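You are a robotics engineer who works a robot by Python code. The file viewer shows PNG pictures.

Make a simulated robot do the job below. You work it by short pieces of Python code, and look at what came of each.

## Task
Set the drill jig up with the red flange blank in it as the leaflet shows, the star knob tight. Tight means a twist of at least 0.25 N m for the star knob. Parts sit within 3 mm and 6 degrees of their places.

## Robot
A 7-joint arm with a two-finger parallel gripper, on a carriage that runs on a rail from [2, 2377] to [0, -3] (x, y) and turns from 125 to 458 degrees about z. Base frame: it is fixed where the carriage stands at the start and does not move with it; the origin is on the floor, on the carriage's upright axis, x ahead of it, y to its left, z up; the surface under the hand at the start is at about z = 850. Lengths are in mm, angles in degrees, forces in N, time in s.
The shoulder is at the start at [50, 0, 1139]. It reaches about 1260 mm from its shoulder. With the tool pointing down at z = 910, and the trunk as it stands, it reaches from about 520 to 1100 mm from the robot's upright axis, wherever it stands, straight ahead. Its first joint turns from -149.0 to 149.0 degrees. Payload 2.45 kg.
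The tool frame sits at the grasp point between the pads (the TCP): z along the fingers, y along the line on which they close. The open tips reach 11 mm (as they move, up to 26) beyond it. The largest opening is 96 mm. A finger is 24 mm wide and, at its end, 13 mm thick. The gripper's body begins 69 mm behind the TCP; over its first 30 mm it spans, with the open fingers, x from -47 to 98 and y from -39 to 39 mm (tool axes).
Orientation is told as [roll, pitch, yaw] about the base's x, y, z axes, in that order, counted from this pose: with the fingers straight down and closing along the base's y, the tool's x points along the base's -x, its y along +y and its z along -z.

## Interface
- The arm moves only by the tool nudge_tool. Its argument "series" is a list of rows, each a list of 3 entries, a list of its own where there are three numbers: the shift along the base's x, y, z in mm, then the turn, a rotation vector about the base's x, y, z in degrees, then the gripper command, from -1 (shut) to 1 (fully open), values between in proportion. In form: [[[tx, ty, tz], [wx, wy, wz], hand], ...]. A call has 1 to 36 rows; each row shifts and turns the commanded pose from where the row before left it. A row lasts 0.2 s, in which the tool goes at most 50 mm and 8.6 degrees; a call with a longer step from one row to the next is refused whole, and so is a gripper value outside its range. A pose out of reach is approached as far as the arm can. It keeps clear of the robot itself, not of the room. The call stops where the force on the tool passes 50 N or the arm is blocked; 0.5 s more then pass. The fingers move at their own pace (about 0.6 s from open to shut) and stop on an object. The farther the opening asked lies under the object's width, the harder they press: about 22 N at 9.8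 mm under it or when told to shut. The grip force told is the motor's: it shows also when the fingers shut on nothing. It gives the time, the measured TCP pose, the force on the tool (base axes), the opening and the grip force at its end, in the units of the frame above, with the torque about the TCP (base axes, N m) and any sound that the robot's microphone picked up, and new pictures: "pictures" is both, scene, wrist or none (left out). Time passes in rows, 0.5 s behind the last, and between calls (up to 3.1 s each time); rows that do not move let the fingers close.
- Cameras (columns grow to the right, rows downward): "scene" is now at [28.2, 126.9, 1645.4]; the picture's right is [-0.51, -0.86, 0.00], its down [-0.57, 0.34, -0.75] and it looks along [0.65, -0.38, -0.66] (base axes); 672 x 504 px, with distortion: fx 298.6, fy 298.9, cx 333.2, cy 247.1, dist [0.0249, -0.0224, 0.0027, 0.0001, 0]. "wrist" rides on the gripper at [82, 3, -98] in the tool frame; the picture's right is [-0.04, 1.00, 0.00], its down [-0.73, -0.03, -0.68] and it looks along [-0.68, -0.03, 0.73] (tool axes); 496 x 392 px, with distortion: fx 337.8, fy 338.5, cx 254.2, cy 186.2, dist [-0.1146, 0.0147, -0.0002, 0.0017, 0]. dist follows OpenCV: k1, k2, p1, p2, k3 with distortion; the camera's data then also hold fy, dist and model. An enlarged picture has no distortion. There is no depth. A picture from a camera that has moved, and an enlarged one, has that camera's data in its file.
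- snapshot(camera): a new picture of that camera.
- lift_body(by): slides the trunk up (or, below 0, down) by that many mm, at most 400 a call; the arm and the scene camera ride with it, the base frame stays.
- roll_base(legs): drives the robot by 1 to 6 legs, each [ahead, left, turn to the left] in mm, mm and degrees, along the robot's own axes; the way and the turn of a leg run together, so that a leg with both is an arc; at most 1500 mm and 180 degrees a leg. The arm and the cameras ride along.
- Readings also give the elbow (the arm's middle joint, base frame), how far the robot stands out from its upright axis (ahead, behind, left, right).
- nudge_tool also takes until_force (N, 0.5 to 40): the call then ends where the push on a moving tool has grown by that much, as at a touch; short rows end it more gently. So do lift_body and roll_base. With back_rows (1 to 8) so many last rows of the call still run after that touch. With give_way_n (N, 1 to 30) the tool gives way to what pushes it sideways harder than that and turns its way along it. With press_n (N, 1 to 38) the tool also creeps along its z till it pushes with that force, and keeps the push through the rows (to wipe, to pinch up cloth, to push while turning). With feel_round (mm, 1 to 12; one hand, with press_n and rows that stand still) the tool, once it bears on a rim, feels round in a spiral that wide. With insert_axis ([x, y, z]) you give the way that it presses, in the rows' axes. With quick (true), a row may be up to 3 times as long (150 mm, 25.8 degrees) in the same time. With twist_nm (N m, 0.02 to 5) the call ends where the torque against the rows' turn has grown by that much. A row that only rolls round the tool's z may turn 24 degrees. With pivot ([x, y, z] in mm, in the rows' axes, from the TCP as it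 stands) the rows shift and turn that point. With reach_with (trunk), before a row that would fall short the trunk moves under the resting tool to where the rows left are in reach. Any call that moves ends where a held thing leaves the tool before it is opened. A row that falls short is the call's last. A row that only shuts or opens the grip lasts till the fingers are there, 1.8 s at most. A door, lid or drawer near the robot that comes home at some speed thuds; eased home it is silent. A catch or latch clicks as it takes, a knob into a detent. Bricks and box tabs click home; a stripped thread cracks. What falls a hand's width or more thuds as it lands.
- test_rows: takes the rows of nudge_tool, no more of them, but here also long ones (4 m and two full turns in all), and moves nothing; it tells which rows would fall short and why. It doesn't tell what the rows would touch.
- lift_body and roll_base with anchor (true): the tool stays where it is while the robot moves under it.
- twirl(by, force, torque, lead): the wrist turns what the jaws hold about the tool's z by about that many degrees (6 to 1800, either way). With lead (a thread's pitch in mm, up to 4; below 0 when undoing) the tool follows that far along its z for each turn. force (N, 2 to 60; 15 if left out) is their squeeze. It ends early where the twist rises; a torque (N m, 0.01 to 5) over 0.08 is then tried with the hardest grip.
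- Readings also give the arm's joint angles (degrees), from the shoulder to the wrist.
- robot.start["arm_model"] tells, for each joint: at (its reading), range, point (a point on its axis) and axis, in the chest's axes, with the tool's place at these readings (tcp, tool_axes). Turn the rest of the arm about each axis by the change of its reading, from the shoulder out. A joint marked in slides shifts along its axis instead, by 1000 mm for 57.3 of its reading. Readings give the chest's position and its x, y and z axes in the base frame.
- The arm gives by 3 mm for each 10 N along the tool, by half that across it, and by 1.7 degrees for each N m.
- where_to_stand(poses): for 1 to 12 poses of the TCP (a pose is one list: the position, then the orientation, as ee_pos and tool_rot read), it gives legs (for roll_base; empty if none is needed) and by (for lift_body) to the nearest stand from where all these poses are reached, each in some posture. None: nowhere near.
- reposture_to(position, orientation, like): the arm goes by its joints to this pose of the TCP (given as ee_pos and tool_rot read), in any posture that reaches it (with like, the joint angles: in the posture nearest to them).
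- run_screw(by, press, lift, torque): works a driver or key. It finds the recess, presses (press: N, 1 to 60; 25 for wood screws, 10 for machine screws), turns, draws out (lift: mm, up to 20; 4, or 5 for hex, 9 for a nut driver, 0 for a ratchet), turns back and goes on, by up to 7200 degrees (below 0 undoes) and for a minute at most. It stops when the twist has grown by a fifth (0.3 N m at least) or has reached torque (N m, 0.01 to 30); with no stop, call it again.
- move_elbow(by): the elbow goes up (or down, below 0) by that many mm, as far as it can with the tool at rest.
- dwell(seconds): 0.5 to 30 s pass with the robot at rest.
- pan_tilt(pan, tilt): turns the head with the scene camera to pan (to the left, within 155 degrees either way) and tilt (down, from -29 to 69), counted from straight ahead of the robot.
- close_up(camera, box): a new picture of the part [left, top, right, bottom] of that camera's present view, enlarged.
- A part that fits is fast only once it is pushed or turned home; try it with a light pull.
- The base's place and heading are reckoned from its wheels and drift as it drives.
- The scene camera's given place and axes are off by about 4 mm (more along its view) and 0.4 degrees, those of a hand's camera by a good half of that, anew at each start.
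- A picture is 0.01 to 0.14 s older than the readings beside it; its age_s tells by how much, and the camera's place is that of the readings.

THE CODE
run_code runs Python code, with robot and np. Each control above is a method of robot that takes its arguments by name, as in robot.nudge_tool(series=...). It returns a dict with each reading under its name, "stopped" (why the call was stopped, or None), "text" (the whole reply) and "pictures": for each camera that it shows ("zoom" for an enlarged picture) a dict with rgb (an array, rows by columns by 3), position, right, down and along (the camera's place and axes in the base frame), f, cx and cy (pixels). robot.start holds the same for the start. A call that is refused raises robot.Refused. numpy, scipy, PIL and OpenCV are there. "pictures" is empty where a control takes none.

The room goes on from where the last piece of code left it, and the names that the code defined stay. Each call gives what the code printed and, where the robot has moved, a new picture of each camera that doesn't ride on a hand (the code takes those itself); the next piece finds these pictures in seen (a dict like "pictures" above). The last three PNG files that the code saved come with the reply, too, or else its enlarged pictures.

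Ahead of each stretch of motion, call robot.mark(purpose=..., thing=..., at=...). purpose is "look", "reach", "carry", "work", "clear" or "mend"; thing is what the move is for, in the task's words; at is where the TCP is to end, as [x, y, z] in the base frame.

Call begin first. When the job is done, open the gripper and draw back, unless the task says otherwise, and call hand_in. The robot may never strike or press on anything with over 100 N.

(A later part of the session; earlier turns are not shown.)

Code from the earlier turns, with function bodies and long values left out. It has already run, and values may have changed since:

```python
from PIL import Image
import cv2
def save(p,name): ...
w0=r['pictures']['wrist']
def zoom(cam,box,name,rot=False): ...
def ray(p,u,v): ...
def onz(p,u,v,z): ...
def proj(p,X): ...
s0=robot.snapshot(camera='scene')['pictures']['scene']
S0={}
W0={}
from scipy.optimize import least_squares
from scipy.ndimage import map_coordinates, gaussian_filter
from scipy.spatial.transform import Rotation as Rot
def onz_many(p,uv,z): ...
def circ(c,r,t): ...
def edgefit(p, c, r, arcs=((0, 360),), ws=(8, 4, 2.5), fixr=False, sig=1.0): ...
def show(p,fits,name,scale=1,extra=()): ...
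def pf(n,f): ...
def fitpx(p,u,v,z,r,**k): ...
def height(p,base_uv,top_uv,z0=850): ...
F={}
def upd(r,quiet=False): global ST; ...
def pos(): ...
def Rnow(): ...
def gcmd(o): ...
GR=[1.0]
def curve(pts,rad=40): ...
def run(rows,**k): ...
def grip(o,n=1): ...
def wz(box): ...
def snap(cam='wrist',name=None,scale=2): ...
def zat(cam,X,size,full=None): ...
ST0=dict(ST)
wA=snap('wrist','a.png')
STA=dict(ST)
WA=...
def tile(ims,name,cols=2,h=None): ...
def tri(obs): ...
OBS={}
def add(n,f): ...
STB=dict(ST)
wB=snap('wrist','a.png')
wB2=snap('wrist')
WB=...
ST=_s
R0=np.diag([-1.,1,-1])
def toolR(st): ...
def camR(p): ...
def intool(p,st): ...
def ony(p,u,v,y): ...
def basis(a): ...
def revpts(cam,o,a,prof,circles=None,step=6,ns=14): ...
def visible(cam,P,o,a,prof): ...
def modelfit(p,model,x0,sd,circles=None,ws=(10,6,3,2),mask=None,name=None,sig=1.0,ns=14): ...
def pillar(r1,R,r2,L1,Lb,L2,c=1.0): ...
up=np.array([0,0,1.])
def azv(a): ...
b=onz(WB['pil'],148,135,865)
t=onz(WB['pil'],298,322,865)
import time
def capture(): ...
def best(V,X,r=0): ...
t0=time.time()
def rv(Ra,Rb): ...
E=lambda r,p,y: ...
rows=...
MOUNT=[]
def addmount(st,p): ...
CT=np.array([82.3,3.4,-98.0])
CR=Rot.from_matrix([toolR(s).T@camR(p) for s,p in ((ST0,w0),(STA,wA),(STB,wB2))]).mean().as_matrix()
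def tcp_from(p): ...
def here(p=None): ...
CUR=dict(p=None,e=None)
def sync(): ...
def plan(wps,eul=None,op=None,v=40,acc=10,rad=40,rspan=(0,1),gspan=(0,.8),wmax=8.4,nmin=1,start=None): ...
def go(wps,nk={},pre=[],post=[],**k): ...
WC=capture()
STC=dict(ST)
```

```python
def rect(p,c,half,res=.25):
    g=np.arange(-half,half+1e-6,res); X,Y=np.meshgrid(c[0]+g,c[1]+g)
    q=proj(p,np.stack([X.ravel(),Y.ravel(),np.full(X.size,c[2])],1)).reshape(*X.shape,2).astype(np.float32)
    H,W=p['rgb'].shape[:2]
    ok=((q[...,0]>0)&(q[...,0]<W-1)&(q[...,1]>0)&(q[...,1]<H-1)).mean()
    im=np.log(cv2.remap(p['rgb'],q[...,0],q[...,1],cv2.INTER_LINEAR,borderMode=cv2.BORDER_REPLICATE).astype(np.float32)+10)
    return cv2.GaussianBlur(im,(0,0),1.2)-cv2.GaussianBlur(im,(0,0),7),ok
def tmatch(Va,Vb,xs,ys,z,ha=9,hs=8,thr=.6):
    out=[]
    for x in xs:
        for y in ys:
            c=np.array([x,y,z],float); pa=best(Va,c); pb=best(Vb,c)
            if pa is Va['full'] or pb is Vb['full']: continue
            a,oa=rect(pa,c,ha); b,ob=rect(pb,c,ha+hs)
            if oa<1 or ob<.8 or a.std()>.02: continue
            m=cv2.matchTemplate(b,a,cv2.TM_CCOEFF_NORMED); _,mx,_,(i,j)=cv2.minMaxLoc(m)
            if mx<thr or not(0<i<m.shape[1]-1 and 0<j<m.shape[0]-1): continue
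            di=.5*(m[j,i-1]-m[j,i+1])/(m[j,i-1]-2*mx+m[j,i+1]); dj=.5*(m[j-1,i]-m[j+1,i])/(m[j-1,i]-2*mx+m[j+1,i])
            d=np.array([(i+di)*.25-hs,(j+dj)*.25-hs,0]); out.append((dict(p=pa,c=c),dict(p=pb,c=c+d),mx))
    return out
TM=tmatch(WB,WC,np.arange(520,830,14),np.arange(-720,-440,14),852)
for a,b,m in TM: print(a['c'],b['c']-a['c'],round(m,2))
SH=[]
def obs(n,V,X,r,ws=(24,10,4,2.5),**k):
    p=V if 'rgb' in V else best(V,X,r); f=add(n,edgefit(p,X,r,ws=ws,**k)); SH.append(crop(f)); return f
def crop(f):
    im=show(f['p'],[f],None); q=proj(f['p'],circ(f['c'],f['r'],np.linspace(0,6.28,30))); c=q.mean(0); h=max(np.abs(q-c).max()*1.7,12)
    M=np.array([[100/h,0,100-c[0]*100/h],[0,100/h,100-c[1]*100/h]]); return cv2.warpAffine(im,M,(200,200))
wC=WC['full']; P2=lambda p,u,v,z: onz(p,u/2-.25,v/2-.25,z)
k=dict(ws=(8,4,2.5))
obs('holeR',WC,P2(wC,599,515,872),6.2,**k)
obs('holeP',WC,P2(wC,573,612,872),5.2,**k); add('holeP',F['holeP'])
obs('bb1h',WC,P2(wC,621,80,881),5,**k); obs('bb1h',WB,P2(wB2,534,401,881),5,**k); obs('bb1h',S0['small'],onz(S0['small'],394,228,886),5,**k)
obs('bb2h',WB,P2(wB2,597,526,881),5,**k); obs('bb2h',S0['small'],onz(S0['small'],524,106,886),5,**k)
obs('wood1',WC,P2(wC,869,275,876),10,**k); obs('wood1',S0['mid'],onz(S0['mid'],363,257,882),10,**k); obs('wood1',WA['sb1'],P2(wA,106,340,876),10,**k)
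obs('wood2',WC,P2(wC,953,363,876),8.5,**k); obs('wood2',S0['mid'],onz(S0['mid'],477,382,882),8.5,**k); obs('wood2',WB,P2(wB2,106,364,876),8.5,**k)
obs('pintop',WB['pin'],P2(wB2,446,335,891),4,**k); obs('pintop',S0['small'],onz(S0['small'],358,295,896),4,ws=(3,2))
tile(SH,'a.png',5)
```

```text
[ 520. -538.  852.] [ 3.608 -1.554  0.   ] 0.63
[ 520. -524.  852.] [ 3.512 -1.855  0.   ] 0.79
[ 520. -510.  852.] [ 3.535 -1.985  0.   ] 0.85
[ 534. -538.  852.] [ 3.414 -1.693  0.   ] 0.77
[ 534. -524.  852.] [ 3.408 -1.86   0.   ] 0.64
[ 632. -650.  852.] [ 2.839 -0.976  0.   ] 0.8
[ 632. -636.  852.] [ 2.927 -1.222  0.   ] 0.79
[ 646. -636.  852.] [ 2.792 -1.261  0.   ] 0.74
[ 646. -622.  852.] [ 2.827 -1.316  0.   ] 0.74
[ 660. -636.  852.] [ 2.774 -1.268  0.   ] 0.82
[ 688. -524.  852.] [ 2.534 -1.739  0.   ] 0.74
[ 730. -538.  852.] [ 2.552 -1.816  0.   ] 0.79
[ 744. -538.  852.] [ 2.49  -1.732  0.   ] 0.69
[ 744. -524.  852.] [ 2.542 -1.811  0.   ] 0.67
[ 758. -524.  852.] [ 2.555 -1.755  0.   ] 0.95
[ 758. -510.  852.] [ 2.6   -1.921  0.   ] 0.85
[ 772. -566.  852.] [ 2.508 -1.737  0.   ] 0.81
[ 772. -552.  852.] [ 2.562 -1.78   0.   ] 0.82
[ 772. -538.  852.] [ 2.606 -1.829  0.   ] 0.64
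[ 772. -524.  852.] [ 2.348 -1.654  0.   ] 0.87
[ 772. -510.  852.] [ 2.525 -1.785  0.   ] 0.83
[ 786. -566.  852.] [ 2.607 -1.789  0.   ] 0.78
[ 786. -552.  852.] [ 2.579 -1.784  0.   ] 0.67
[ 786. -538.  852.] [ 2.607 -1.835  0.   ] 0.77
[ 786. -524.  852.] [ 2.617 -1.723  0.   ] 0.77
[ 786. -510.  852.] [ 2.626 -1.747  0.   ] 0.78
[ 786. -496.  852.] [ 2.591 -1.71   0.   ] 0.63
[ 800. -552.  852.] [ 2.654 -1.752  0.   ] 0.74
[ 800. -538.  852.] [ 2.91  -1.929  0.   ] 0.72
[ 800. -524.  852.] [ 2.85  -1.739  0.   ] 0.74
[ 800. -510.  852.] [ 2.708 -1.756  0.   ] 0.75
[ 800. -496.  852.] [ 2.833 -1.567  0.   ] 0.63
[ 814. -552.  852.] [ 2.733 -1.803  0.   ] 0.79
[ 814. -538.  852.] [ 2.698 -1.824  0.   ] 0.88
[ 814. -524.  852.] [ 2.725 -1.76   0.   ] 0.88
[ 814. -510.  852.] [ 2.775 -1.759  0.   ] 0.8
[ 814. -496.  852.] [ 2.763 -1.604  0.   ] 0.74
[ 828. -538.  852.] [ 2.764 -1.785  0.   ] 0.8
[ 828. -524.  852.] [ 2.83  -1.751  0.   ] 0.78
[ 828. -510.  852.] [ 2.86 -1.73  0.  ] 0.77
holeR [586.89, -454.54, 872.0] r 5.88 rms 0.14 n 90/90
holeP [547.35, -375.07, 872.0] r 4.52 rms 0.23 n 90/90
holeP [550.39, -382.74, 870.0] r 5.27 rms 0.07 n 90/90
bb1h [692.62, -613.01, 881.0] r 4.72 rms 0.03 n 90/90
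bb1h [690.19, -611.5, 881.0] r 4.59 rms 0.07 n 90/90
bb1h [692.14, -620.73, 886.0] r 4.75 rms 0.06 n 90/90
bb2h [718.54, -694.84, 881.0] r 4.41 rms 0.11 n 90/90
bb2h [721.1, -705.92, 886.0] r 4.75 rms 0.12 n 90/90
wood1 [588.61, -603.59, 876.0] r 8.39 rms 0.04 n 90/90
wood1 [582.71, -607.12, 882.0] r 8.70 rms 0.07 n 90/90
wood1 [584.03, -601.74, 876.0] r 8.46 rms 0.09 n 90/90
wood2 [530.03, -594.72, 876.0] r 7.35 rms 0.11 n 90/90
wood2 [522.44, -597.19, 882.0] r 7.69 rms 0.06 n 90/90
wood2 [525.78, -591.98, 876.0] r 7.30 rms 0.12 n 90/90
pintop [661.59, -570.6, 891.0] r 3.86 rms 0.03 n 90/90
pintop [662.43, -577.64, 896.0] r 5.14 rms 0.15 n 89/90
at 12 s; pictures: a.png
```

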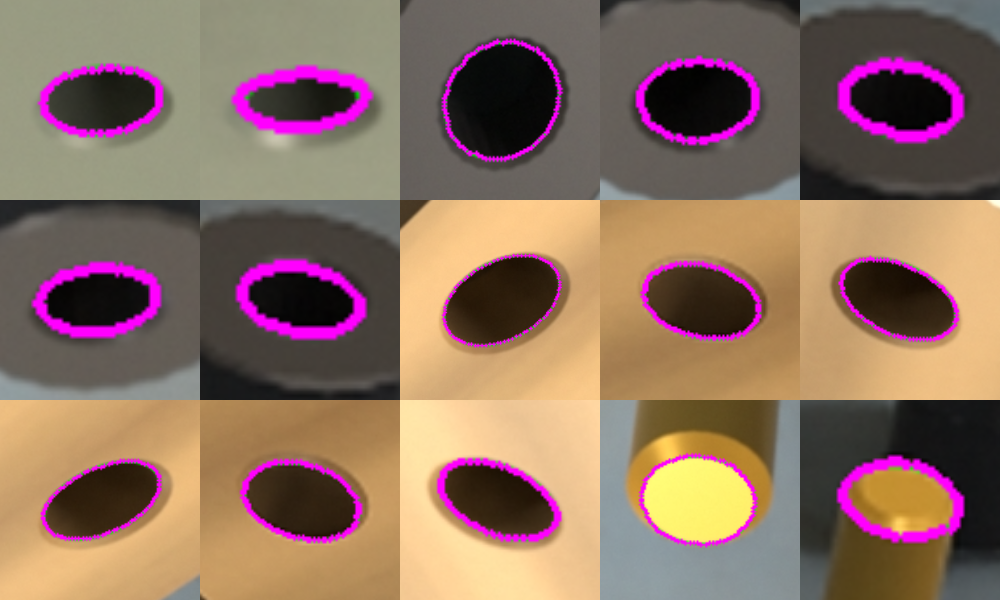

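```python
CAL=dict(w=np.zeros(6),s=np.zeros(6))
isw=lambda p: p['position'][2]<1500
def corr(p,cal=None):
    if p.get('corr'): p=p['raw']
    c=(cal or CAL)['w' if isw(p) else 's']; Rm=camR(p); q=dict(p); q['raw']=p; q['corr']=True
    q['position']=p['position']+Rm@c[:3]; R2=Rm@Rot.from_rotvec(c[3:],degrees=True).as_matrix()
    q['right'],q['down'],q['along']=R2.T; return q
def mkobs(f,sd):
    p=f['p']; d=np.linalg.solve(camR(p),f['c']-p['position']); raw=p.get('raw',p)
    return dict(w=isw(p),o=raw['position'],R=camR(raw),d=d/np.linalg.norm(d),sd=sd)
TRK=[]
def tracks():
    T=[('tab',[mkobs(a,.15),mkobs(b,.15)]) for a,b,m in TM]
    for n,L in OBS.items():
        if len(L)>1: T.append((n,[mkobs(f,f.get('sd',.25)) for f in L]))
    return T
def ba(verbose=True):
    T=tracks()
    def res(v,out=None):
        Rw=Rot.from_rotvec(v[3:6],degrees=True).as_matrix(); Rs=Rot.from_rotvec(v[9:12],degrees=True).as_matrix(); r=[]
        for n,L in T:
            A=np.zeros((3,3));b=np.zeros(3);Ms=[]
            for o in L:
                O=o['o']+o['R']@(v[:3] if o['w'] else v[6:9]); d=o['R']@((Rw if o['w'] else Rs)@o['d']); d=d/np.linalg.norm(d)
                M=(np.eye(3)-np.outer(d,d))/o['sd']; A+=M@M; b+=M@M@O; Ms.append((M,O))
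            if n=='tab': A[2,2]+=1e4; b[2]+=1e4*v[12]
            X=np.linalg.solve(A,b); rr=[M@(X-O) for M,O in Ms]; r+=rr
            if out is not None: out.append((n,X,[round(float(np.linalg.norm(a)*o['sd']),2) for a,o in zip(rr,L)]))
        return np.r_[np.concatenate(r),v[:12]/np.array([2.5,2.5,4,.25,.25,.25,4,4,8,.4,.4,.4])]
    sol=least_squares(res,np.r_[CAL['w'],CAL['s'],851],loss='soft_l1',f_scale=2); v=sol.x
    sd=np.sqrt(np.diag(np.linalg.inv(sol.jac.T@sol.jac))); CAL['w']=v[:6];CAL['s']=v[6:12];CAL['zt']=v[12]
    print('cal',v,'\nsd',sd,'\nwrist offset in tool',CR@v[:3]); out=[]; res(v,out)
    print('tab rms',np.sqrt(np.mean([np.square(e) .mean() for n,X,e in out if n=='tab'])))
    PT={n:X for n,X,e in out if n!='tab'}
    if verbose:
        for n,X,e in out:
            if n!='tab': print(n,np.round(X,2),e)
    return PT
PT=ba()
def intool(p):
    t,T=tcp_from(p.get('raw',p)); p=corr(p); q=dict(p); q['position']=T.T@(p['position']-t)
    for k in('right','down','along'): q[k]=T.T@p[k]
    return q
def swap(q):
    q=dict(q)
    for k in('position','right','down','along'): q[k]=q[k][[1,2,0]]
    return q
WC['fl']=WC[(1,2)];WC['fr']=WC[(3,2)]
SH=[]
for V,op,pl,pr in ((W0,96.4,(43,224),(465,212)),(WA,70.2,(92.5,200),(411,190)),(WB,54.4,(120,192),(383,184)),(WC,39.5,(144,187),(357,180))):
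    o=[]
    for key,px in(('fl',pl),('fr',pr)):
        f=edgefit(swap(intool(V[key])),onz(swap(intool(V['full'])),*px,15),3.7,ws=(6,3,2)); o.append(f); SH.append(crop(f))
    a,b=o[0]['c'],o[1]['c']; print(op,'centre y %.2f sep %.2f z %.2f %.2f r %.2f %.2f'%((a[0]+b[0])/2,b[0]-a[0],a[1],b[1],o[0]['r'],o[1]['r']))
ql,qr=intool(WB['fl']),intool(WB['fr'])
for q,pts,y in((ql,[(645,70),(697,328),(503,462),(587,722)],-27.5),(qr,[(1240-992,73),(1212-992,330),(1377-992,462),(1322-992,725)],27.5)):
    print([np.round(ony(q,u/2-.25,v/2-.25,y),1) for u,v in pts])
tile(SH,'a.png',4)
```

```text
cal [  0.206   0.224  -1.214   0.114   0.171   0.124  -1.334   2.061   0.612
  -0.348  -0.179  -0.233 848.912] 
sd [0.181 1.83  2.005 0.036 0.049 0.056 2.23  2.584 2.077 0.107 0.111 0.075
 2.712] 
wrist offset in tool [ 0.652  0.231 -1.043]
tab rms 0.054669461310680574
holeR [ 584.29 -453.21  870.21] [0.06, 0.01, 0.06]
sb1h [ 596.87 -558.    878.78] [0.05, 0.15, 0.18]
washerh [ 742.7  -598.87  856.61] [0.12, 0.12]
ringh [ 711.93 -219.41  856.31] [0.19, 0.19]
plA [813.89   6.17 860.25] [0.06, 0.06]
plB1 [792.3  -48.55 860.18] [0.03, 0.03]
plB2 [755.83  -3.14 860.1 ] [0.01, 0.01]
plS1 [746.95 -84.99 860.11] [0.09, 0.09]
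plhh [751.44 -44.06 874.5 ] [0.07, 0.07]
holeP [ 544.27 -372.74  870.11] [0.03, 0.03]
bb1h [ 691.25 -613.67  878.73] [0.12, 0.11, 0.19]
bb2h [ 720.13 -698.3   878.79] [0.14, 0.14]
wood1 [ 583.89 -603.68  872.42] [0.05, 0.03, 0.07]
wood2 [ 523.54 -594.43  872.37] [0.12, 0.1, 0.1]
pintop [ 662.07 -572.01  888.36] [0.3, 0.3]
96.4 centre y -0.15 sep 119.69 z -38.74 -38.93 r 3.92 3.90
70.2 centre y -0.17 sep 94.64 z -29.48 -29.59 r 3.92 3.89
54.4 centre y -0.13 sep 79.15 z -26.15 -26.30 r 3.90 3.89
39.5 centre y -0.06 sep 64.69 z -24.32 -24.06 r 3.90 3.60
[array([ 12.6, -27.5,  21.5]), array([-11.2, -27.5,  21. ]), array([ 16.1, -27.5, -24.9]), array([ -5.9, -27.5, -24.7])]
[array([12.2, 27.5, 21.9]), array([-11.9,  27.5,  22.6]), array([ 16.4,  27.5, -25.4]), array([ -6.2,  27.5, -24.4])]
at 12 s; pictures: a.png
```

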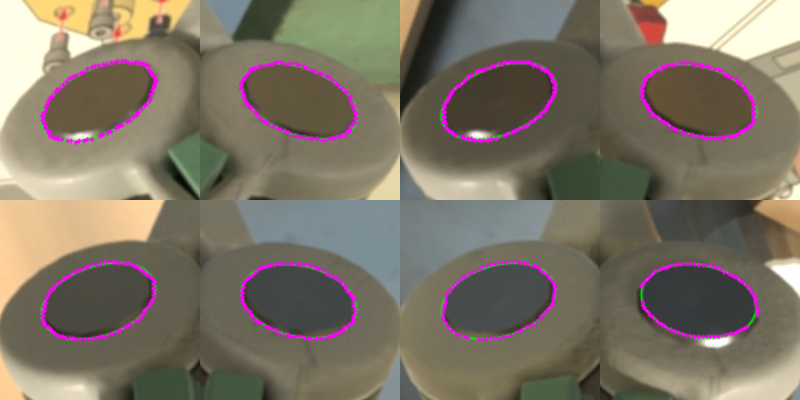

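```python
CAL['w'][:3]+=CR.T@np.array([0,0,-(850-CAL['zt'])]); CAL['s'][:3]+=camR(s0).T@np.array([0,0,850-CAL['zt']]); 
for n in PT: PT[n][2]+=850-CAL['zt']
CAL['zt']=850
CI=[1,2,4,5,7,8]
for p,nm in ((WB['pil'],'a.png'),(wz([170,0,335,130]),'b.png')):
    xl=modelfit(corr(p),lambda v:(np.array([v[0],v[1],862.8])-azv(v[2])*(v[5]+v[6]/2),azv(v[2]),pillar(v[3],v[4],v[3],v[5],v[6],v[7],.8)),[708.5,-581.5,-57.6,7.8,12.8,14.5,38,14.5],[5,5,5,2,2,3,3,3],circles=CI,name=nm)
xs=modelfit(corr(S0['right']),lambda v:(np.array([v[0],v[1],850]),up,pillar(v[2],v[3],v[2],*v[4:],.8)),[*onz(corr(S0['right']),486,272,850)[:2],5.8,11,14,38,14],[5,5,2,2,3,3,3],circles=CI)
rod=lambda r,L,c=1.1:[(0,r-c),(c,r),(L-c,r),(L,r-c)]
xp=modelfit(corr(WB['pin']),lambda v:(np.array([v[0],v[1],850]),up,rod(*v[2:])),[662,-572,5,40],[5,5,1,3],circles=[1,2,3])
a=azv(xl[2]); l=azv(xl[2]+90); c=np.array([xl[0],xl[1],0])
pw=corr(wz([160,0,250,70])); fw=edgefit(pw,[742.7,-598.9,858],15,arcs=((-50,50),),ws=(20,8,3)); pf('washer',fw); show(pw,[fw],'c.png')
for n,X in(('pin',np.r_[xp[:2],0]),('bb1',PT['bb1h']),('washer',fw['c']),('tcp',CUR['p'])): print(n,(X-c)@a,(X-c)@l)
pb=corr(robot.close_up(camera='scene',box=[336,250,402,300])['pictures']['zoom']); S0['base2']=pb['raw']
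for n,X,r in(('holeL',(585,-293,871.2),8.2),('holeP',PT['holeP'],5.2),('stud',(584.5,-373,957),4.2)):
    f=edgefit(pb,X,r,ws=(6,3,2)); pf(n,f)
```

```text
fit [708.4, -581.18, -57.54, 8.04, 12.95, 14.02, 39.4, 13.78] med 0.31 px, inl 202/230
fit [708.39, -580.68, -57.16, 8.09, 12.83, 14.05, 39.26, 13.89] med 0.38 px, inl 174/219
fit [447.63, -757.65, 5.99, 11.03, 14.15, 38.88, 14.03] med 0.22 px, inl 255/258
fit [662.14, -571.62, 4.98, 40.26] med 0.21 px, inl 177/181
washer [743.86, -603.14, 858.0] r 18.08 rms 0.11 n 17/25
pin -32.69208290161918 -33.94716870054287
bb1 18.4241323562765 -32.29532175678969
washer 38.104247027423014 17.61477919770009
tcp -5.419183440854331 -1.8990373775472307
holeL [584.55, -292.39, 871.2] r 8.22 rms 0.07 n 90/90
holeP [544.35, -372.56, 871.19] r 5.21 rms 0.06 n 90/90
stud [586.21, -374.11, 957.0] r 5.05 rms 0.14 n 84/90
at 12 s; pictures: a.png, b.png, c.png
```

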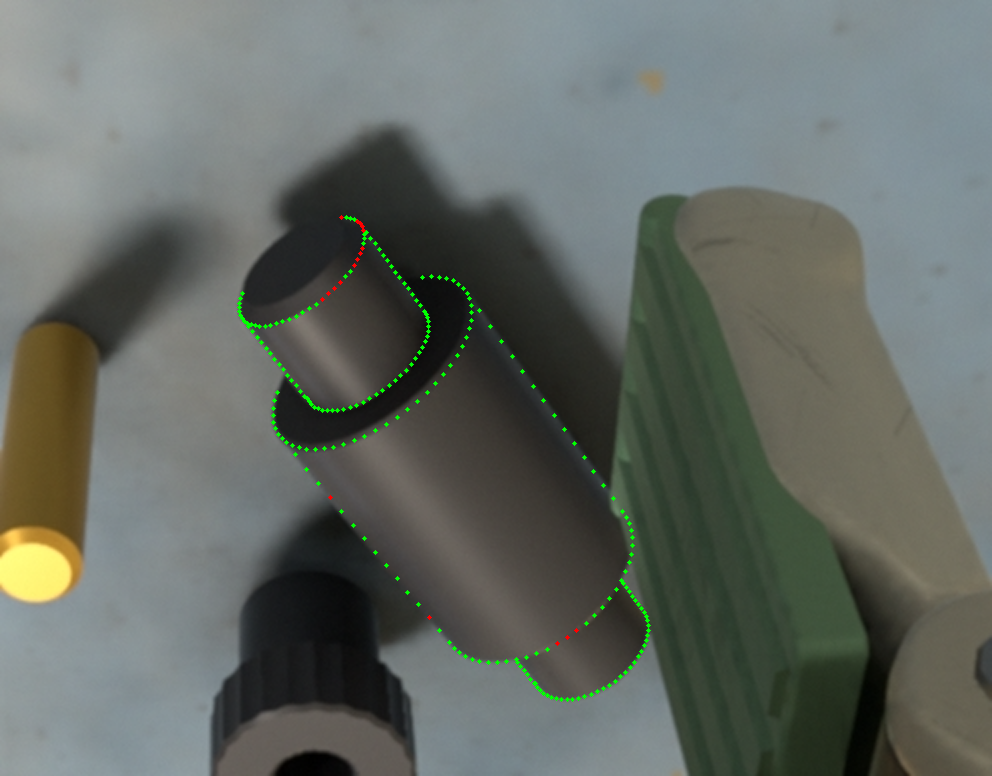

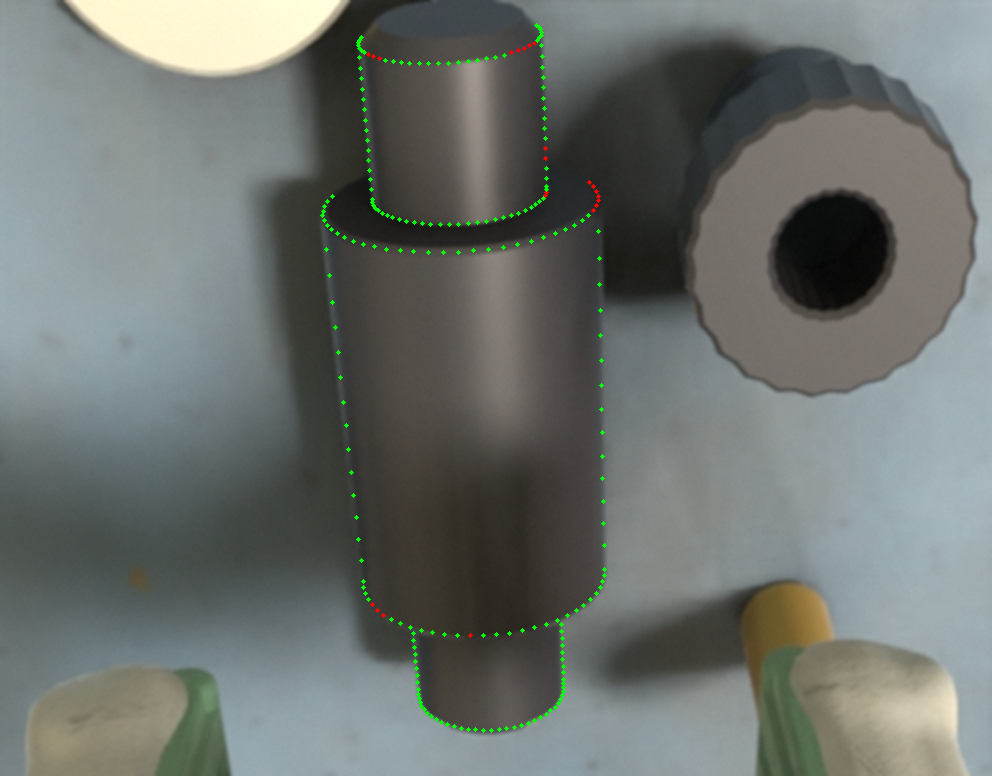

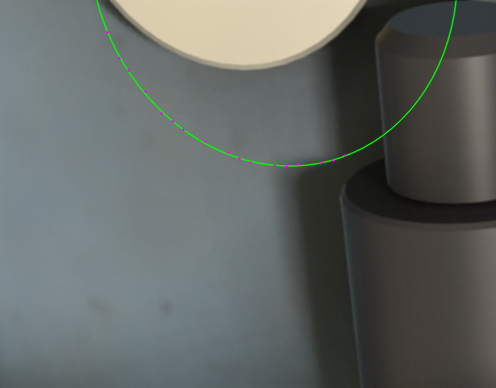

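```python
g=np.array([708.4,-580.9,881.5])-10.2*azv(-57.3)
robot.mark(purpose='mend',thing='black pillar',at=g.tolist())
go([g+[0,0,45],g],eul=122.7,op=35,v=16,acc=6,rad=10,gspan=(0,.3))
w=snap('wrist','a.png')
```

```text
rows 7
t: 13.3 | ee_pos: [702.9, -571.3, 881.0] | tool_rot: [0.2, -0.2, 122.8] | contact_force: [0.7, 0.0, -0.7] | moment: [-0.02, 0.01, 0.02] | opening: 34.8 | finger_force: 0.1 | joint angles: [41.2, 87.4, 11.7, 11.8, -0.1, -87.6, -164.0] | joints allow a turn about the tool's z of: [330.0, 0.0] | stopped None
  at [703.07, -570.2, 881.47] [0.1, -0.05, 122.81] err [0.18, 2.12, -0.03]
at 13 s; pictures: scene, a.png
```

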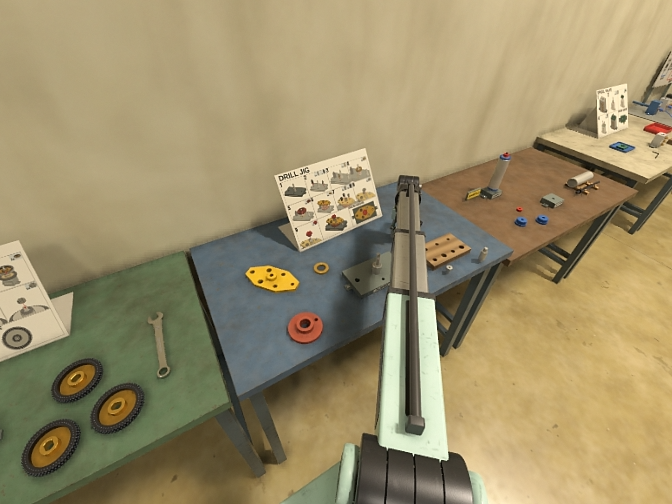

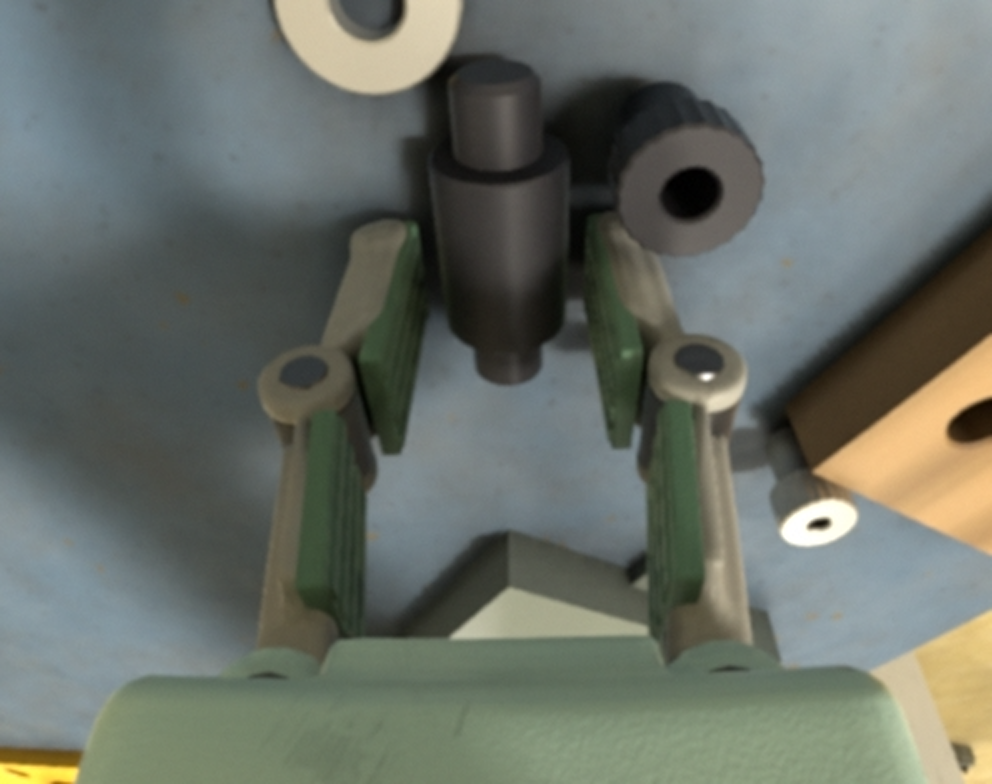

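```python
print(here())
WD=capture(); print(here())
grip(0)
print(here()); w=snap('wrist','a.png')
```

```text
(array([ 703.071, -570.201,  881.472]), array([  0.099,  -0.054, 122.81 ]))
(array([ 703.071, -570.201,  881.472]), array([  0.099,  -0.054, 122.81 ]))
t: 13.8 | ee_pos: [702.9, -571.4, 881.0] | tool_rot: [0.2, -0.1, 122.8] | contact_force: [0.5, -0.2, 0.3] | mean force: [-0.24, -0.11, 0.17] | moment: [-0.02, 0.01, 0.05] | opening: 25.6 | finger_force: 21.7 | joint angles: [41.2, 87.4, 11.7, 11.8, -0.2, -87.6, -163.9] | joints allow a turn about the tool's z of: [330.0, 0.0] | stopped None
(array([ 703.046, -570.24 ,  881.554]), array([  0.124,  -0.042, 122.81 ]))
at 14 s; pictures: scene, a.png
```

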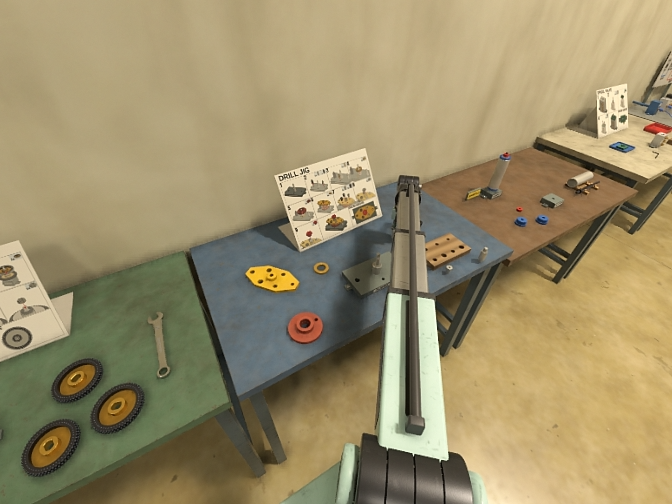

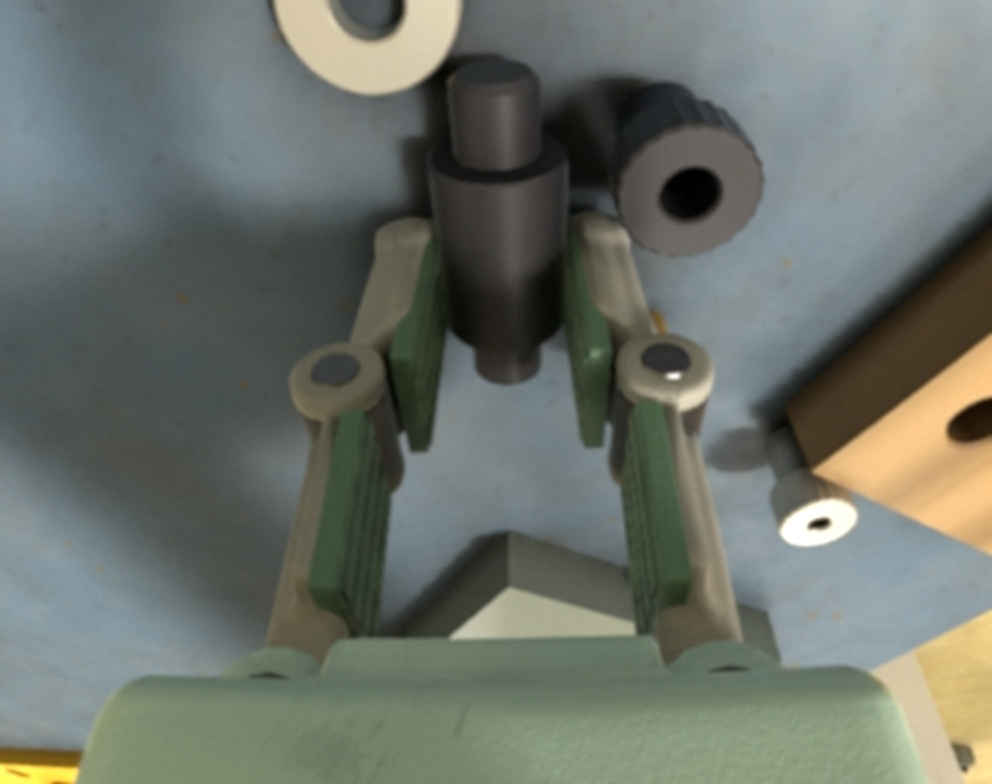

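```python
def CV(V): return {k:corr(p) for k,p in V.items()}
WDc=CV(WD)
t2=tmatch(CV(WB),WDc,np.arange(620,830,14),np.arange(-660,-480,14),850,hs=4,thr=.65)
for a,b,m in t2: print(a['c'],b['c']-a['c'],round(m,2))
for n,r in(('bb1h',4.7),('sb1h',3.1)):
    f=edgefit(best(WDc,PT[n],r),PT[n],r,ws=(12,6,3)); pf(n,f); print(f['c']-PT[n])
```

```text
[ 634. -646.  850.] [-0.234  2.469  0.   ] 0.75
[ 634. -632.  850.] [-0.065  2.181  0.   ] 0.7
[ 648. -646.  850.] [-0.125  2.382  0.   ] 0.82
[ 648. -632.  850.] [-0.127  2.407  0.   ] 0.77
[ 662. -646.  850.] [-0.066  2.441  0.   ] 0.83
[ 662. -632.  850.] [-0.166  2.498  0.   ] 0.78
[ 746. -534.  850.] [-0.052  2.618  0.   ] 0.71
[ 760. -520.  850.] [-0.038  2.676  0.   ] 0.96
[ 760. -506.  850.] [0.03  2.671 0.   ] 0.9
[ 774. -562.  850.] [0.121 2.589 0.   ] 0.76
[ 774. -548.  850.] [0.118 2.612 0.   ] 0.66
[ 774. -520.  850.] [-0.15  2.73  0.  ] 0.92
[ 774. -506.  850.] [-0.053  2.688  0.   ] 0.89
[ 788. -562.  850.] [-0.054  2.56   0.   ] 0.71
[ 788. -534.  850.] [0.054 2.642 0.   ] 0.75
[ 788. -520.  850.] [0.022 2.734 0.   ] 0.72
[ 788. -492.  850.] [-0.005  2.782  0.   ] 0.65
[ 802. -548.  850.] [0.109 2.638 0.   ] 0.75
[ 802. -520.  850.] [0.094 2.696 0.   ] 0.73
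bb1h [690.65, -612.12, 879.82] r 4.56 rms 0.09 n 43/90
[-0.598  1.551  0.   ]
sb1h [596.72, -555.74, 879.86] r 2.93 rms 0.14 n 90/90
[-0.16   2.262  0.   ]
at 14 s; pictures: none, as the robot has not moved
```

```python
VIEWS={}
def regview(n,V,st): VIEWS[n]=dict(p=V['full'],ee=np.array(st['ee_pos']),T=toolR(st),x=np.zeros(6))
for n,V,st in(('0',W0,ST0),('A',WA,STA),('B',WB,STB),('C',WC,STC),('D',WD,ST)): regview(n,V,st)
def vname(p):
    p=p.get('raw',p)
    if not isw(p): return 's'
    return min(VIEWS,key=lambda n:np.linalg.norm(VIEWS[n]['p']['position']-p['position']))
TM2=tmatch(CV(WC),WDc,np.arange(620,830,14),np.arange(-660,-480,14),850,hs=4,thr=.7)
sm={'full':corr(s0)}; sm.update({k:corr(p) for k,p in S0.items()})
TS=tmatch(sm,CV(WB),np.arange(520,830,16),np.arange(-760,-440,16),850,ha=11,hs=3,thr=.6)
TA=tmatch(sm,CV({k:WA[k] for k in('full','washer','corner','sb1','hole')}),np.arange(520,830,16),np.arange(-700,-440,16),850,ha=11,hs=3,thr=.6)
T0=tmatch(sm,CV({k:W0[k] for k in('full','ring','plate')}),np.arange(680,860,16),np.arange(-280,60,16),850,ha=11,hs=3,thr=.6)
print(len(TM2),len(TS),len(TA),len(T0))
TMALL=[m for m in TM if m[2]>.72]+t2[::1]+TM2[::2]+TS[::2]+TA+T0
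FING=[]
for V,op,pl,pr in ((W0,96.4,(43,224),(465,212)),(WA,70.2,(92.5,200),(411,190)),(WB,54.4,(120,192),(383,184))):
    ds=[]
    for key,px in(('fl',pl),('fr',pr)):
        q=swap(intool(V[key])); f=edgefit(q,onz(swap(intool(V['full'])),*px,15),3.7,ws=(6,3,2)); ds.append(np.linalg.solve(camR(q),f['c']-q['position']))
    FING.append(ds)
dpx=lambda p,u,v: np.array([(u/2-.25-p['cx'])/p['f'],(v/2-.25-p['cy'])/p['f'],1])
TIPS=[(dpx(WB['fl'],645,70),dpx(WB['fl'],697,328),-27.5),(dpx(WB['fr'],248,73),dpx(WB['fr'],220,330),27.5)]
RM=lambda v:Rot.from_rotvec(v,degrees=True).as_matrix()
def ba2():
    T=[('tab',[(a,.15),(b,.15)]) for a,b,m in TMALL]+[(n,[(f,f.get('sd',.2)) for f in L]) for n,L in OBS.items() if len(L)>1 and n!='pintop']
    names=list(VIEWS); idx={n:i for i,n in enumerate(names+['s'])}
    ti=[];vi=[];D=[];SD=[]
    for k,(n,L) in enumerate(T):
        for f,sd in L: ti.append(k);vi.append(idx[vname(f['p'])]);D.append(mkobs(f,sd)['d']);SD.append(sd)
    ti,vi,D,SD=map(np.array,(ti,vi,D,SD)); tab=np.array([n=='tab' for n,L in T])
    base=[tcp_from(VIEWS[n]['p']) for n in names]
    def res(v,out=None):
        Os=[];Rs=[];pr=[]
        ct=CT+CR@v[:3]; cr=CR@RM(v[3:6])
        for i,n in enumerate(names):
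            x=v[12+6*i:18+6*i]; t=base[i][0]+x[:3]; Tt=RM(x[3:])@base[i][1]
            Os.append(t+Tt@ct); Rs.append(Tt@cr)
            pr+=[x[:3]/.8,x[3:]/.15,(t-VIEWS[n]['ee'])/.6,Rot.from_matrix(Tt@VIEWS[n]['T'].T).as_rotvec(degrees=True)/.15]
        Os.append(s0['position']+camR(s0)@v[6:9]); Rs.append(camR(s0)@RM(v[9:12]))
        O=np.array(Os)[vi]; d=np.einsum('nij,nj->ni',np.array(Rs)[vi],D); d/=np.linalg.norm(d,axis=1)[:,None]
        M=(np.eye(3)-d[:,:,None]*d[:,None,:])/SD[:,None,None]; MM=M@M
        A=np.zeros((len(T),3,3));b=np.zeros((len(T),3)); np.add.at(A,ti,MM); np.add.at(b,ti,np.einsum('nij,nj->ni',MM,O))
        A[tab,2,2]+=1e4;b[tab,2]+=1e4*850
        X=np.linalg.solve(A,b[...,None])[...,0]; r=np.einsum('nij,nj->ni',M,X[ti]-O)
        fr=[]
        for dl,dr in FING:
            a,bb=[ct+cr@dd*(13-ct[0])/(cr@dd)[0] for dd in(dl,dr)]; fr+=[(a[1]+bb[1])/.2,(a[2]-bb[2])/.15]
        for d1,d2,y in TIPS:
            a,bb=[ct+cr@dd*(y-ct[1])/(cr@dd)[1] for dd in(d1,d2)]; fr+=[(a[0]+bb[0])/2]
        if out is not None: out.update(X=X,r=np.linalg.norm(r,axis=1)*SD,fr=fr)
        return np.r_[r.ravel(),np.concatenate(pr),fr,v[:12]/np.array([2.5,2.5,4,.25,.25,.25,4,4,8,.4,.4,.4])]
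    sol=least_squares(res,np.r_[CAL['w'],CAL['s'],np.concatenate([VIEWS[n]['x'] for n in names])],loss='soft_l1',f_scale=2); v=sol.x
    sd=np.sqrt(np.diag(np.linalg.inv(sol.jac.T@sol.jac))); CAL['w']=v[:6].copy();CAL['s']=v[6:12].copy(); out={}; res(v,out)
    print('cal',v[:12],'\nsd',sd[:12],'\nin tool',CR@v[:3],'rms',np.sqrt((out['r']**2).mean()),'fing',np.array(out['fr']))
    for i,n in enumerate(names):
        x=v[12+6*i:18+6*i]; VIEWS[n]['x']=x.copy(); t=base[i][0]+x[:3]
        print(n,np.round(t,2),np.round(Rot.from_matrix(RM(x[3:])@base[i][1]@R0).as_euler('xyz',degrees=True),2),'vs cam',np.round(x,2),'vs ee',np.round(t-VIEWS[n]['ee'],2))
    return {n:out['X'][k] for k,(n,L) in enumerate(T) if n!='tab'}
PT=ba2()
for n in PT: print(n,np.round(PT[n],2))
print([ (k,p['position'].tolist(),p['along'].tolist()) for k,p in S0.items()])
```

```text
25 36 19 17
cal [ 0.471  0.217 -1.177  0.107  0.149  0.058  0.034 -0.545  2.042 -0.45
 -0.251 -0.215] 
sd [0.18  0.338 0.507 0.06  0.074 0.033 1.333 0.903 1.936 0.043 0.064 0.05 ] 
in tool [ 0.622  0.496 -1.011] rms 0.05474502946483833 fing [ 0.063  0.015 -0.286 -0.276 -0.069  0.13   0.174  0.763]
0 [ 700.57 -161.13 1165.07] [ 0.07 -0.05 -0.04] vs cam [ 0.21 -0.11  0.11  0.01 -0.07 -0.03] vs ee [ 0.17  0.37 -0.03]
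A [ 696.67 -339.28 1069.66] [  0.06   0.33 -55.14] vs cam [ 0.19 -0.22 -0.37  0.04  0.08  0.05] vs ee [-0.23 -0.28 -0.24]
B [ 683.96 -513.11  962.07] [ -0.19  -0.03 -89.67] vs cam [-0.03 -0.36  0.04  0.05 -0.07  0.03] vs ee [-0.34  0.89 -0.03]
C [ 703.95 -576.55  948.55] [  0.16  -0.05 122.22] vs cam [ 0.09  0.61  0.06  0.13  0.03 -0.01] vs ee [-0.35  0.15 -0.25]
D [ 703.25 -571.67  881.64] [  0.17  -0.07 122.77] vs cam [ 0.18 -1.47  0.17 -0.03  0.07 -0.04] vs ee [ 0.35 -0.27  0.64]
holeR [ 584.62 -452.95  871.01]
sb1h [ 597.38 -557.8   879.24]
washerh [ 742.75 -598.    857.11]
ringh [ 712.47 -219.6   856.94]
plA [814.2    5.71 861.02]
plB1 [792.64 -48.94 860.94]
plB2 [756.2   -3.63 860.91]
plS1 [747.35 -85.35 860.87]
plhh [751.77 -44.49 875.36]
holeP [ 544.63 -372.67  871.09]
bb1h [ 691.47 -613.08  879.36]
bb2h [ 720.33 -697.38  879.31]
wood1 [ 584.4  -603.15  872.96]
wood2 [ 524.34 -594.12  872.95]
[('plate', [28.2, 126.9, 1645.4], [0.6453, -0.3802, -0.6626]), ('flange', [28.2, 126.9, 1645.4], [0.6453, -0.3802, -0.6626]), ('base', [28.2, 126.9, 1645.4], [0.6453, -0.3802, -0.6626]), ('small', [28.2, 126.9, 1645.4], [0.6453, -0.3802, -0.6626]), ('right', [28.2, 126.9, 1645.4], [0.6453, -0.3802, -0.6626]), ('mid', [28.2, 126.9, 1645.4], [0.6453, -0.3802, -0.6626]), ('ring', [28.1, 126.9, 1645.4], [0.6453, -0.3802, -0.6626]), ('baseL', [28.2, 126.9, 1645.4], [0.6453, -0.3802, -0.6626]), ('base2', [28.2, 126.9, 1645.4], [0.6453, -0.3802, -0.6626])]
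at 14 s; pictures: none, as the robot has not moved
```

```python
def sync():
    p=snap('wrist'); t,T=tcp_from(p); CUR['full']=p
    CUR['p']=.4*t+.6*pos(); Tm=Rot.from_matrix([T,toolR(ST)]).mean().as_matrix(); CUR['T']=Tm
    CUR['e']=Rot.from_matrix(Tm@R0).as_euler('xyz',degrees=True); CUR['d']=t-pos(); return CUR['p'],CUR['e']
def wp(p,t=None,T=None):
    p=p.get('raw',p); t=CUR['p'] if t is None else t; T=CUR['T'] if T is None else T
    q=dict(p); q['raw']=p; q['corr']=True; c=CAL['w']
    q['position']=t+T@(CT+CR@c[:3]); q['right'],q['down'],q['along']=(T@CR@RM(c[3:])).T; return q
def wzat(X,size): return wp(zat('wrist',np.array(X,float),size,wp(CUR['full'])))
def szat(X,size): return corr(zat('scene',np.array(X,float),size,corr(s0)))
def go(wps,nk={},pre=[],post=[],**k):
    rows=pre+plan(wps,start=(CUR['p'],CUR['e']),**k)+post; print('rows',len(rows)); r=run(rows,**nk)
    p,e=sync(); print('  at',np.round(p,2).tolist(),np.round(e,2).tolist(),'err',np.round(p-np.array(wps[-1]),2).tolist(),'cam-ee',np.round(CUR['d'],1).tolist()); return r
def hold(o,n=1): return [[[0,0,0],[0,0,0],gcmd(o)]]*n
sync(); CUR['p']=np.array([703.25,-571.7,881.7])
robot.mark(purpose='mend',thing='black pillar',at=[725,-360,881.8])
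p=CUR['p']
go([p+[0,0,68],[725,-360,925],[725,-360,881.9]],eul=90,v=34,acc=6,rad=[22,40],rspan=(.2,.85))
show(CUR['full'],[],'a.png',2);
```

```text
rows 15
t: 17.2 | ee_pos: [725.1, -359.8, 881.5] | tool_rot: [0.0, -0.2, 90.1] | contact_force: [0.3, 0.7, -2.7] | moment: [0.03, -0.02, -0.01] | opening: 25.6 | finger_force: 22.1 | joint angles: [28.1, 87.0, 8.7, 8.9, 0.2, -87.1, -118.2] | joints allow a turn about the tool's z of: [290.0, -50.0] | stopped None
  at [725.51, -359.66, 881.43] [0.0, -0.14, 90.11] err [0.51, 0.34, -0.47] cam-ee [1.0, 0.3, -0.2]
at 17 s; pictures: scene, a.png
```

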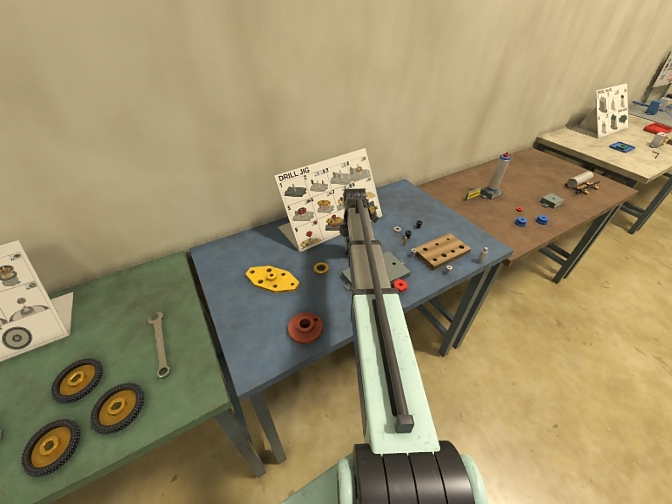

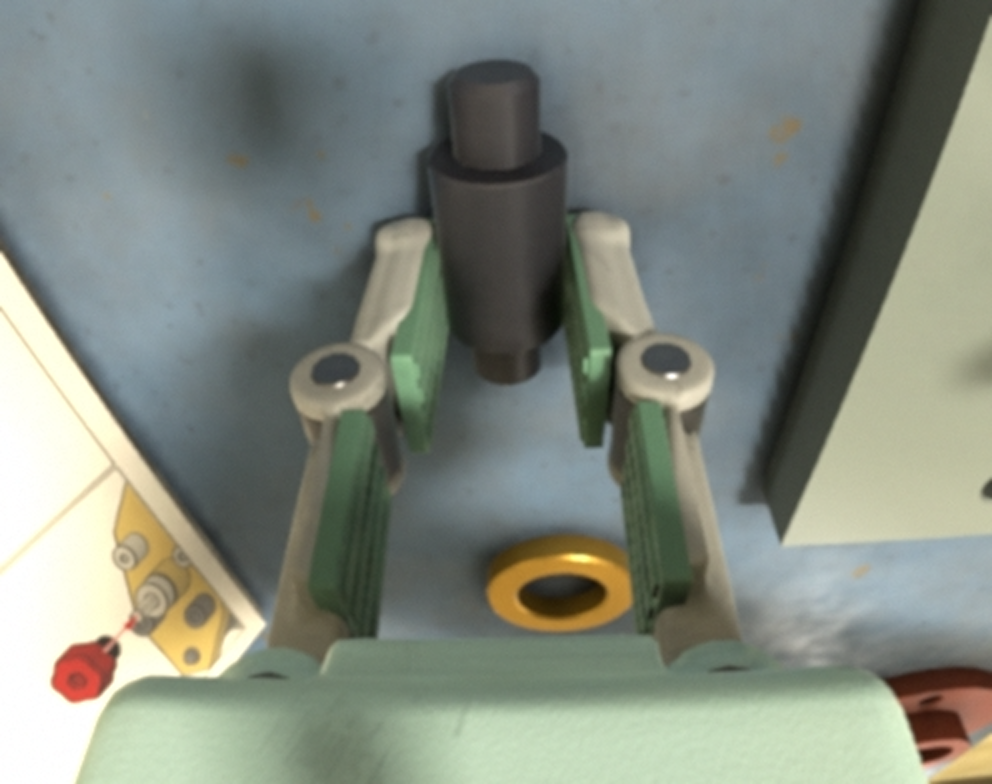

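```python
robot.mark(purpose='mend',thing='black pillar',at=[725.3,-387,881])
go([[725.4,-373.6,884.5],[725.4,-387.0,880.8]],eul=[0,-35,90],pre=hold(34),op=34,gspan=(-2,-1),rad=10,acc=20)
show(CUR['full'],[],'a.png',2)
BP=pillar(8,13,8,14,39,14,.8)
xl=modelfit(wzat([725,-371,863],75),lambda v:(np.array([v[0],v[1],v[3]])-azv(v[2])*33.5,azv(v[2]),BP),[725.3,-370.7,-90,863],[5,5,5,1],circles=CI,name='b.png')
```

```text
rows 8
t: 19.6 | ee_pos: [725.2, -386.4, 882.6] | tool_rot: [-0.4, -34.7, 90.1] | contact_force: [-0.1, -0.1, -0.8] | moment: [0.01, 0.0, -0.01] | opening: 33.9 | finger_force: 0.1 | joint angles: [37.1, 84.7, 11.1, 11.2, 28.2, -105.1, -124.6] | joints allow a turn about the tool's z of: [290.0, -40.0] | stopped None
  at [724.66, -386.27, 882.56] [-0.43, -34.61, 90.11] err [-0.74, 0.73, 1.76] cam-ee [-1.4, 0.3, -0.1]
fit [724.64, -373.98, -89.21, 864.21] med 0.88 px, inl 129/211
at 20 s; pictures: scene, a.png, b.png
```

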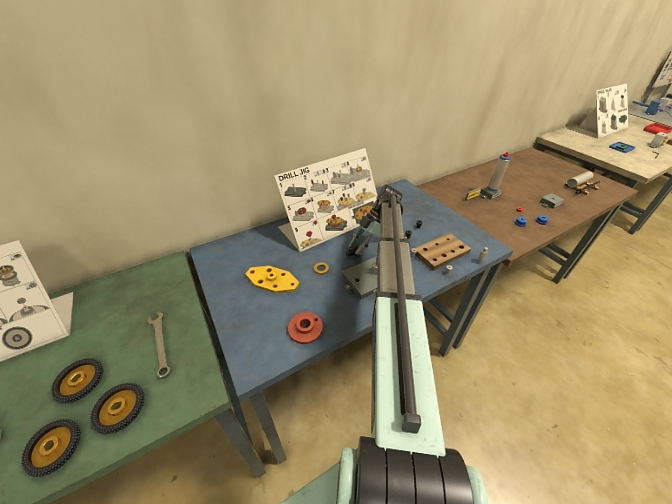

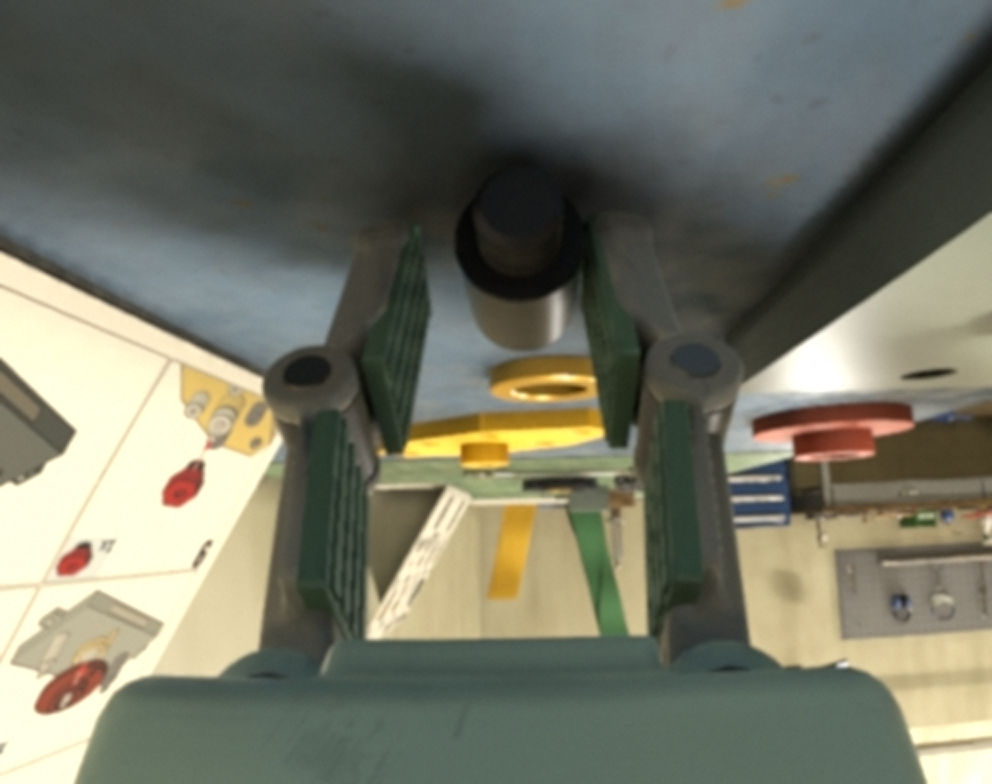

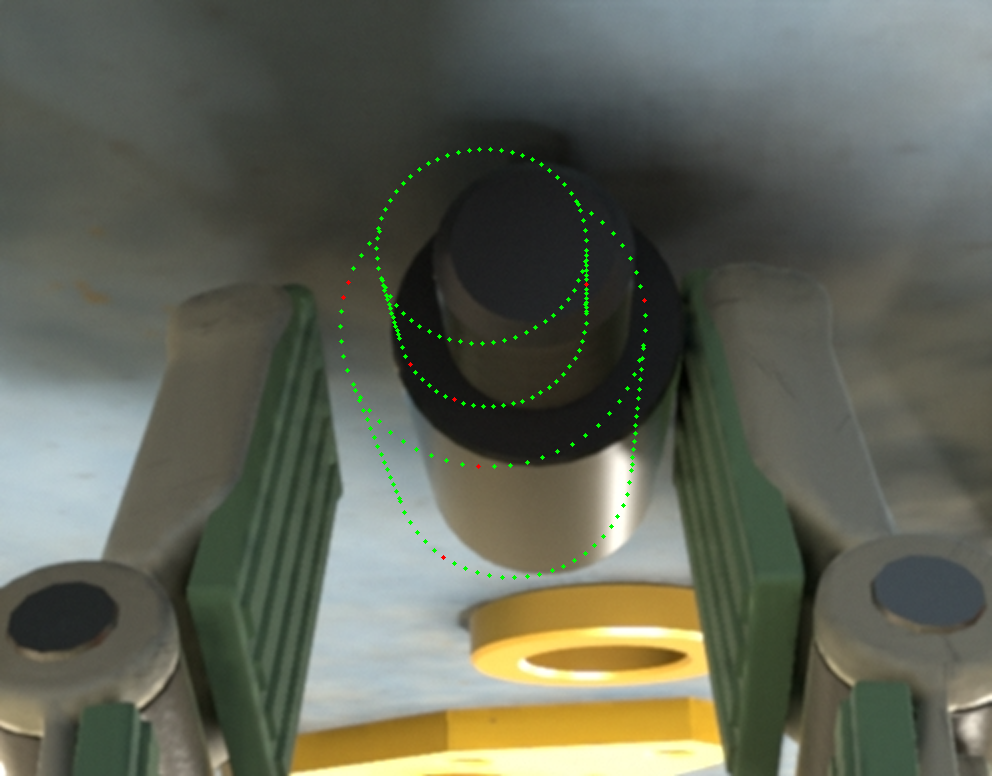

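```python
run([[[-.6,0,-1.7],[0,0,0],gcmd(31)]]+hold(0)); sync(); print(CUR['p'],CUR['e'])
pz=wzat([724,-371,863],60)
def axv(az,el): return azv(az)*np.cos(np.radians(el))+up*np.sin(np.radians(el))
xl=modelfit(pz,lambda v:(np.array([v[0],v[1],v[3]])-axv(v[2],v[4])*33.5,axv(v[2],v[4]),BP),[CUR['p'][0],-370.7,-90,863,0],[3,3,2,1,.1],circles=CI,name='b.png',ws=(14,8,4,2))
```

```text
t: 20.2 | ee_pos: [725.8, -388.1, 880.9] | tool_rot: [0.2, -35.0, 89.8] | contact_force: [0.2, 0.2, 1.3] | moment: [-0.04, 0.01, 0.01] | opening: 25.6 | finger_force: 22.4 | joint angles: [37.2, 84.6, 11.1, 11.3, 28.3, -105.5, -124.4] | joints allow a turn about the tool's z of: [290.0, -40.0] | stopped None
[ 725.692 -387.714  880.355] [  0.212 -34.958  89.735]
fit [725.6, -370.29, -89.91, 862.27, 0.03] med 0.36 px, inl 187/205
at 20 s; pictures: scene, b.png
```

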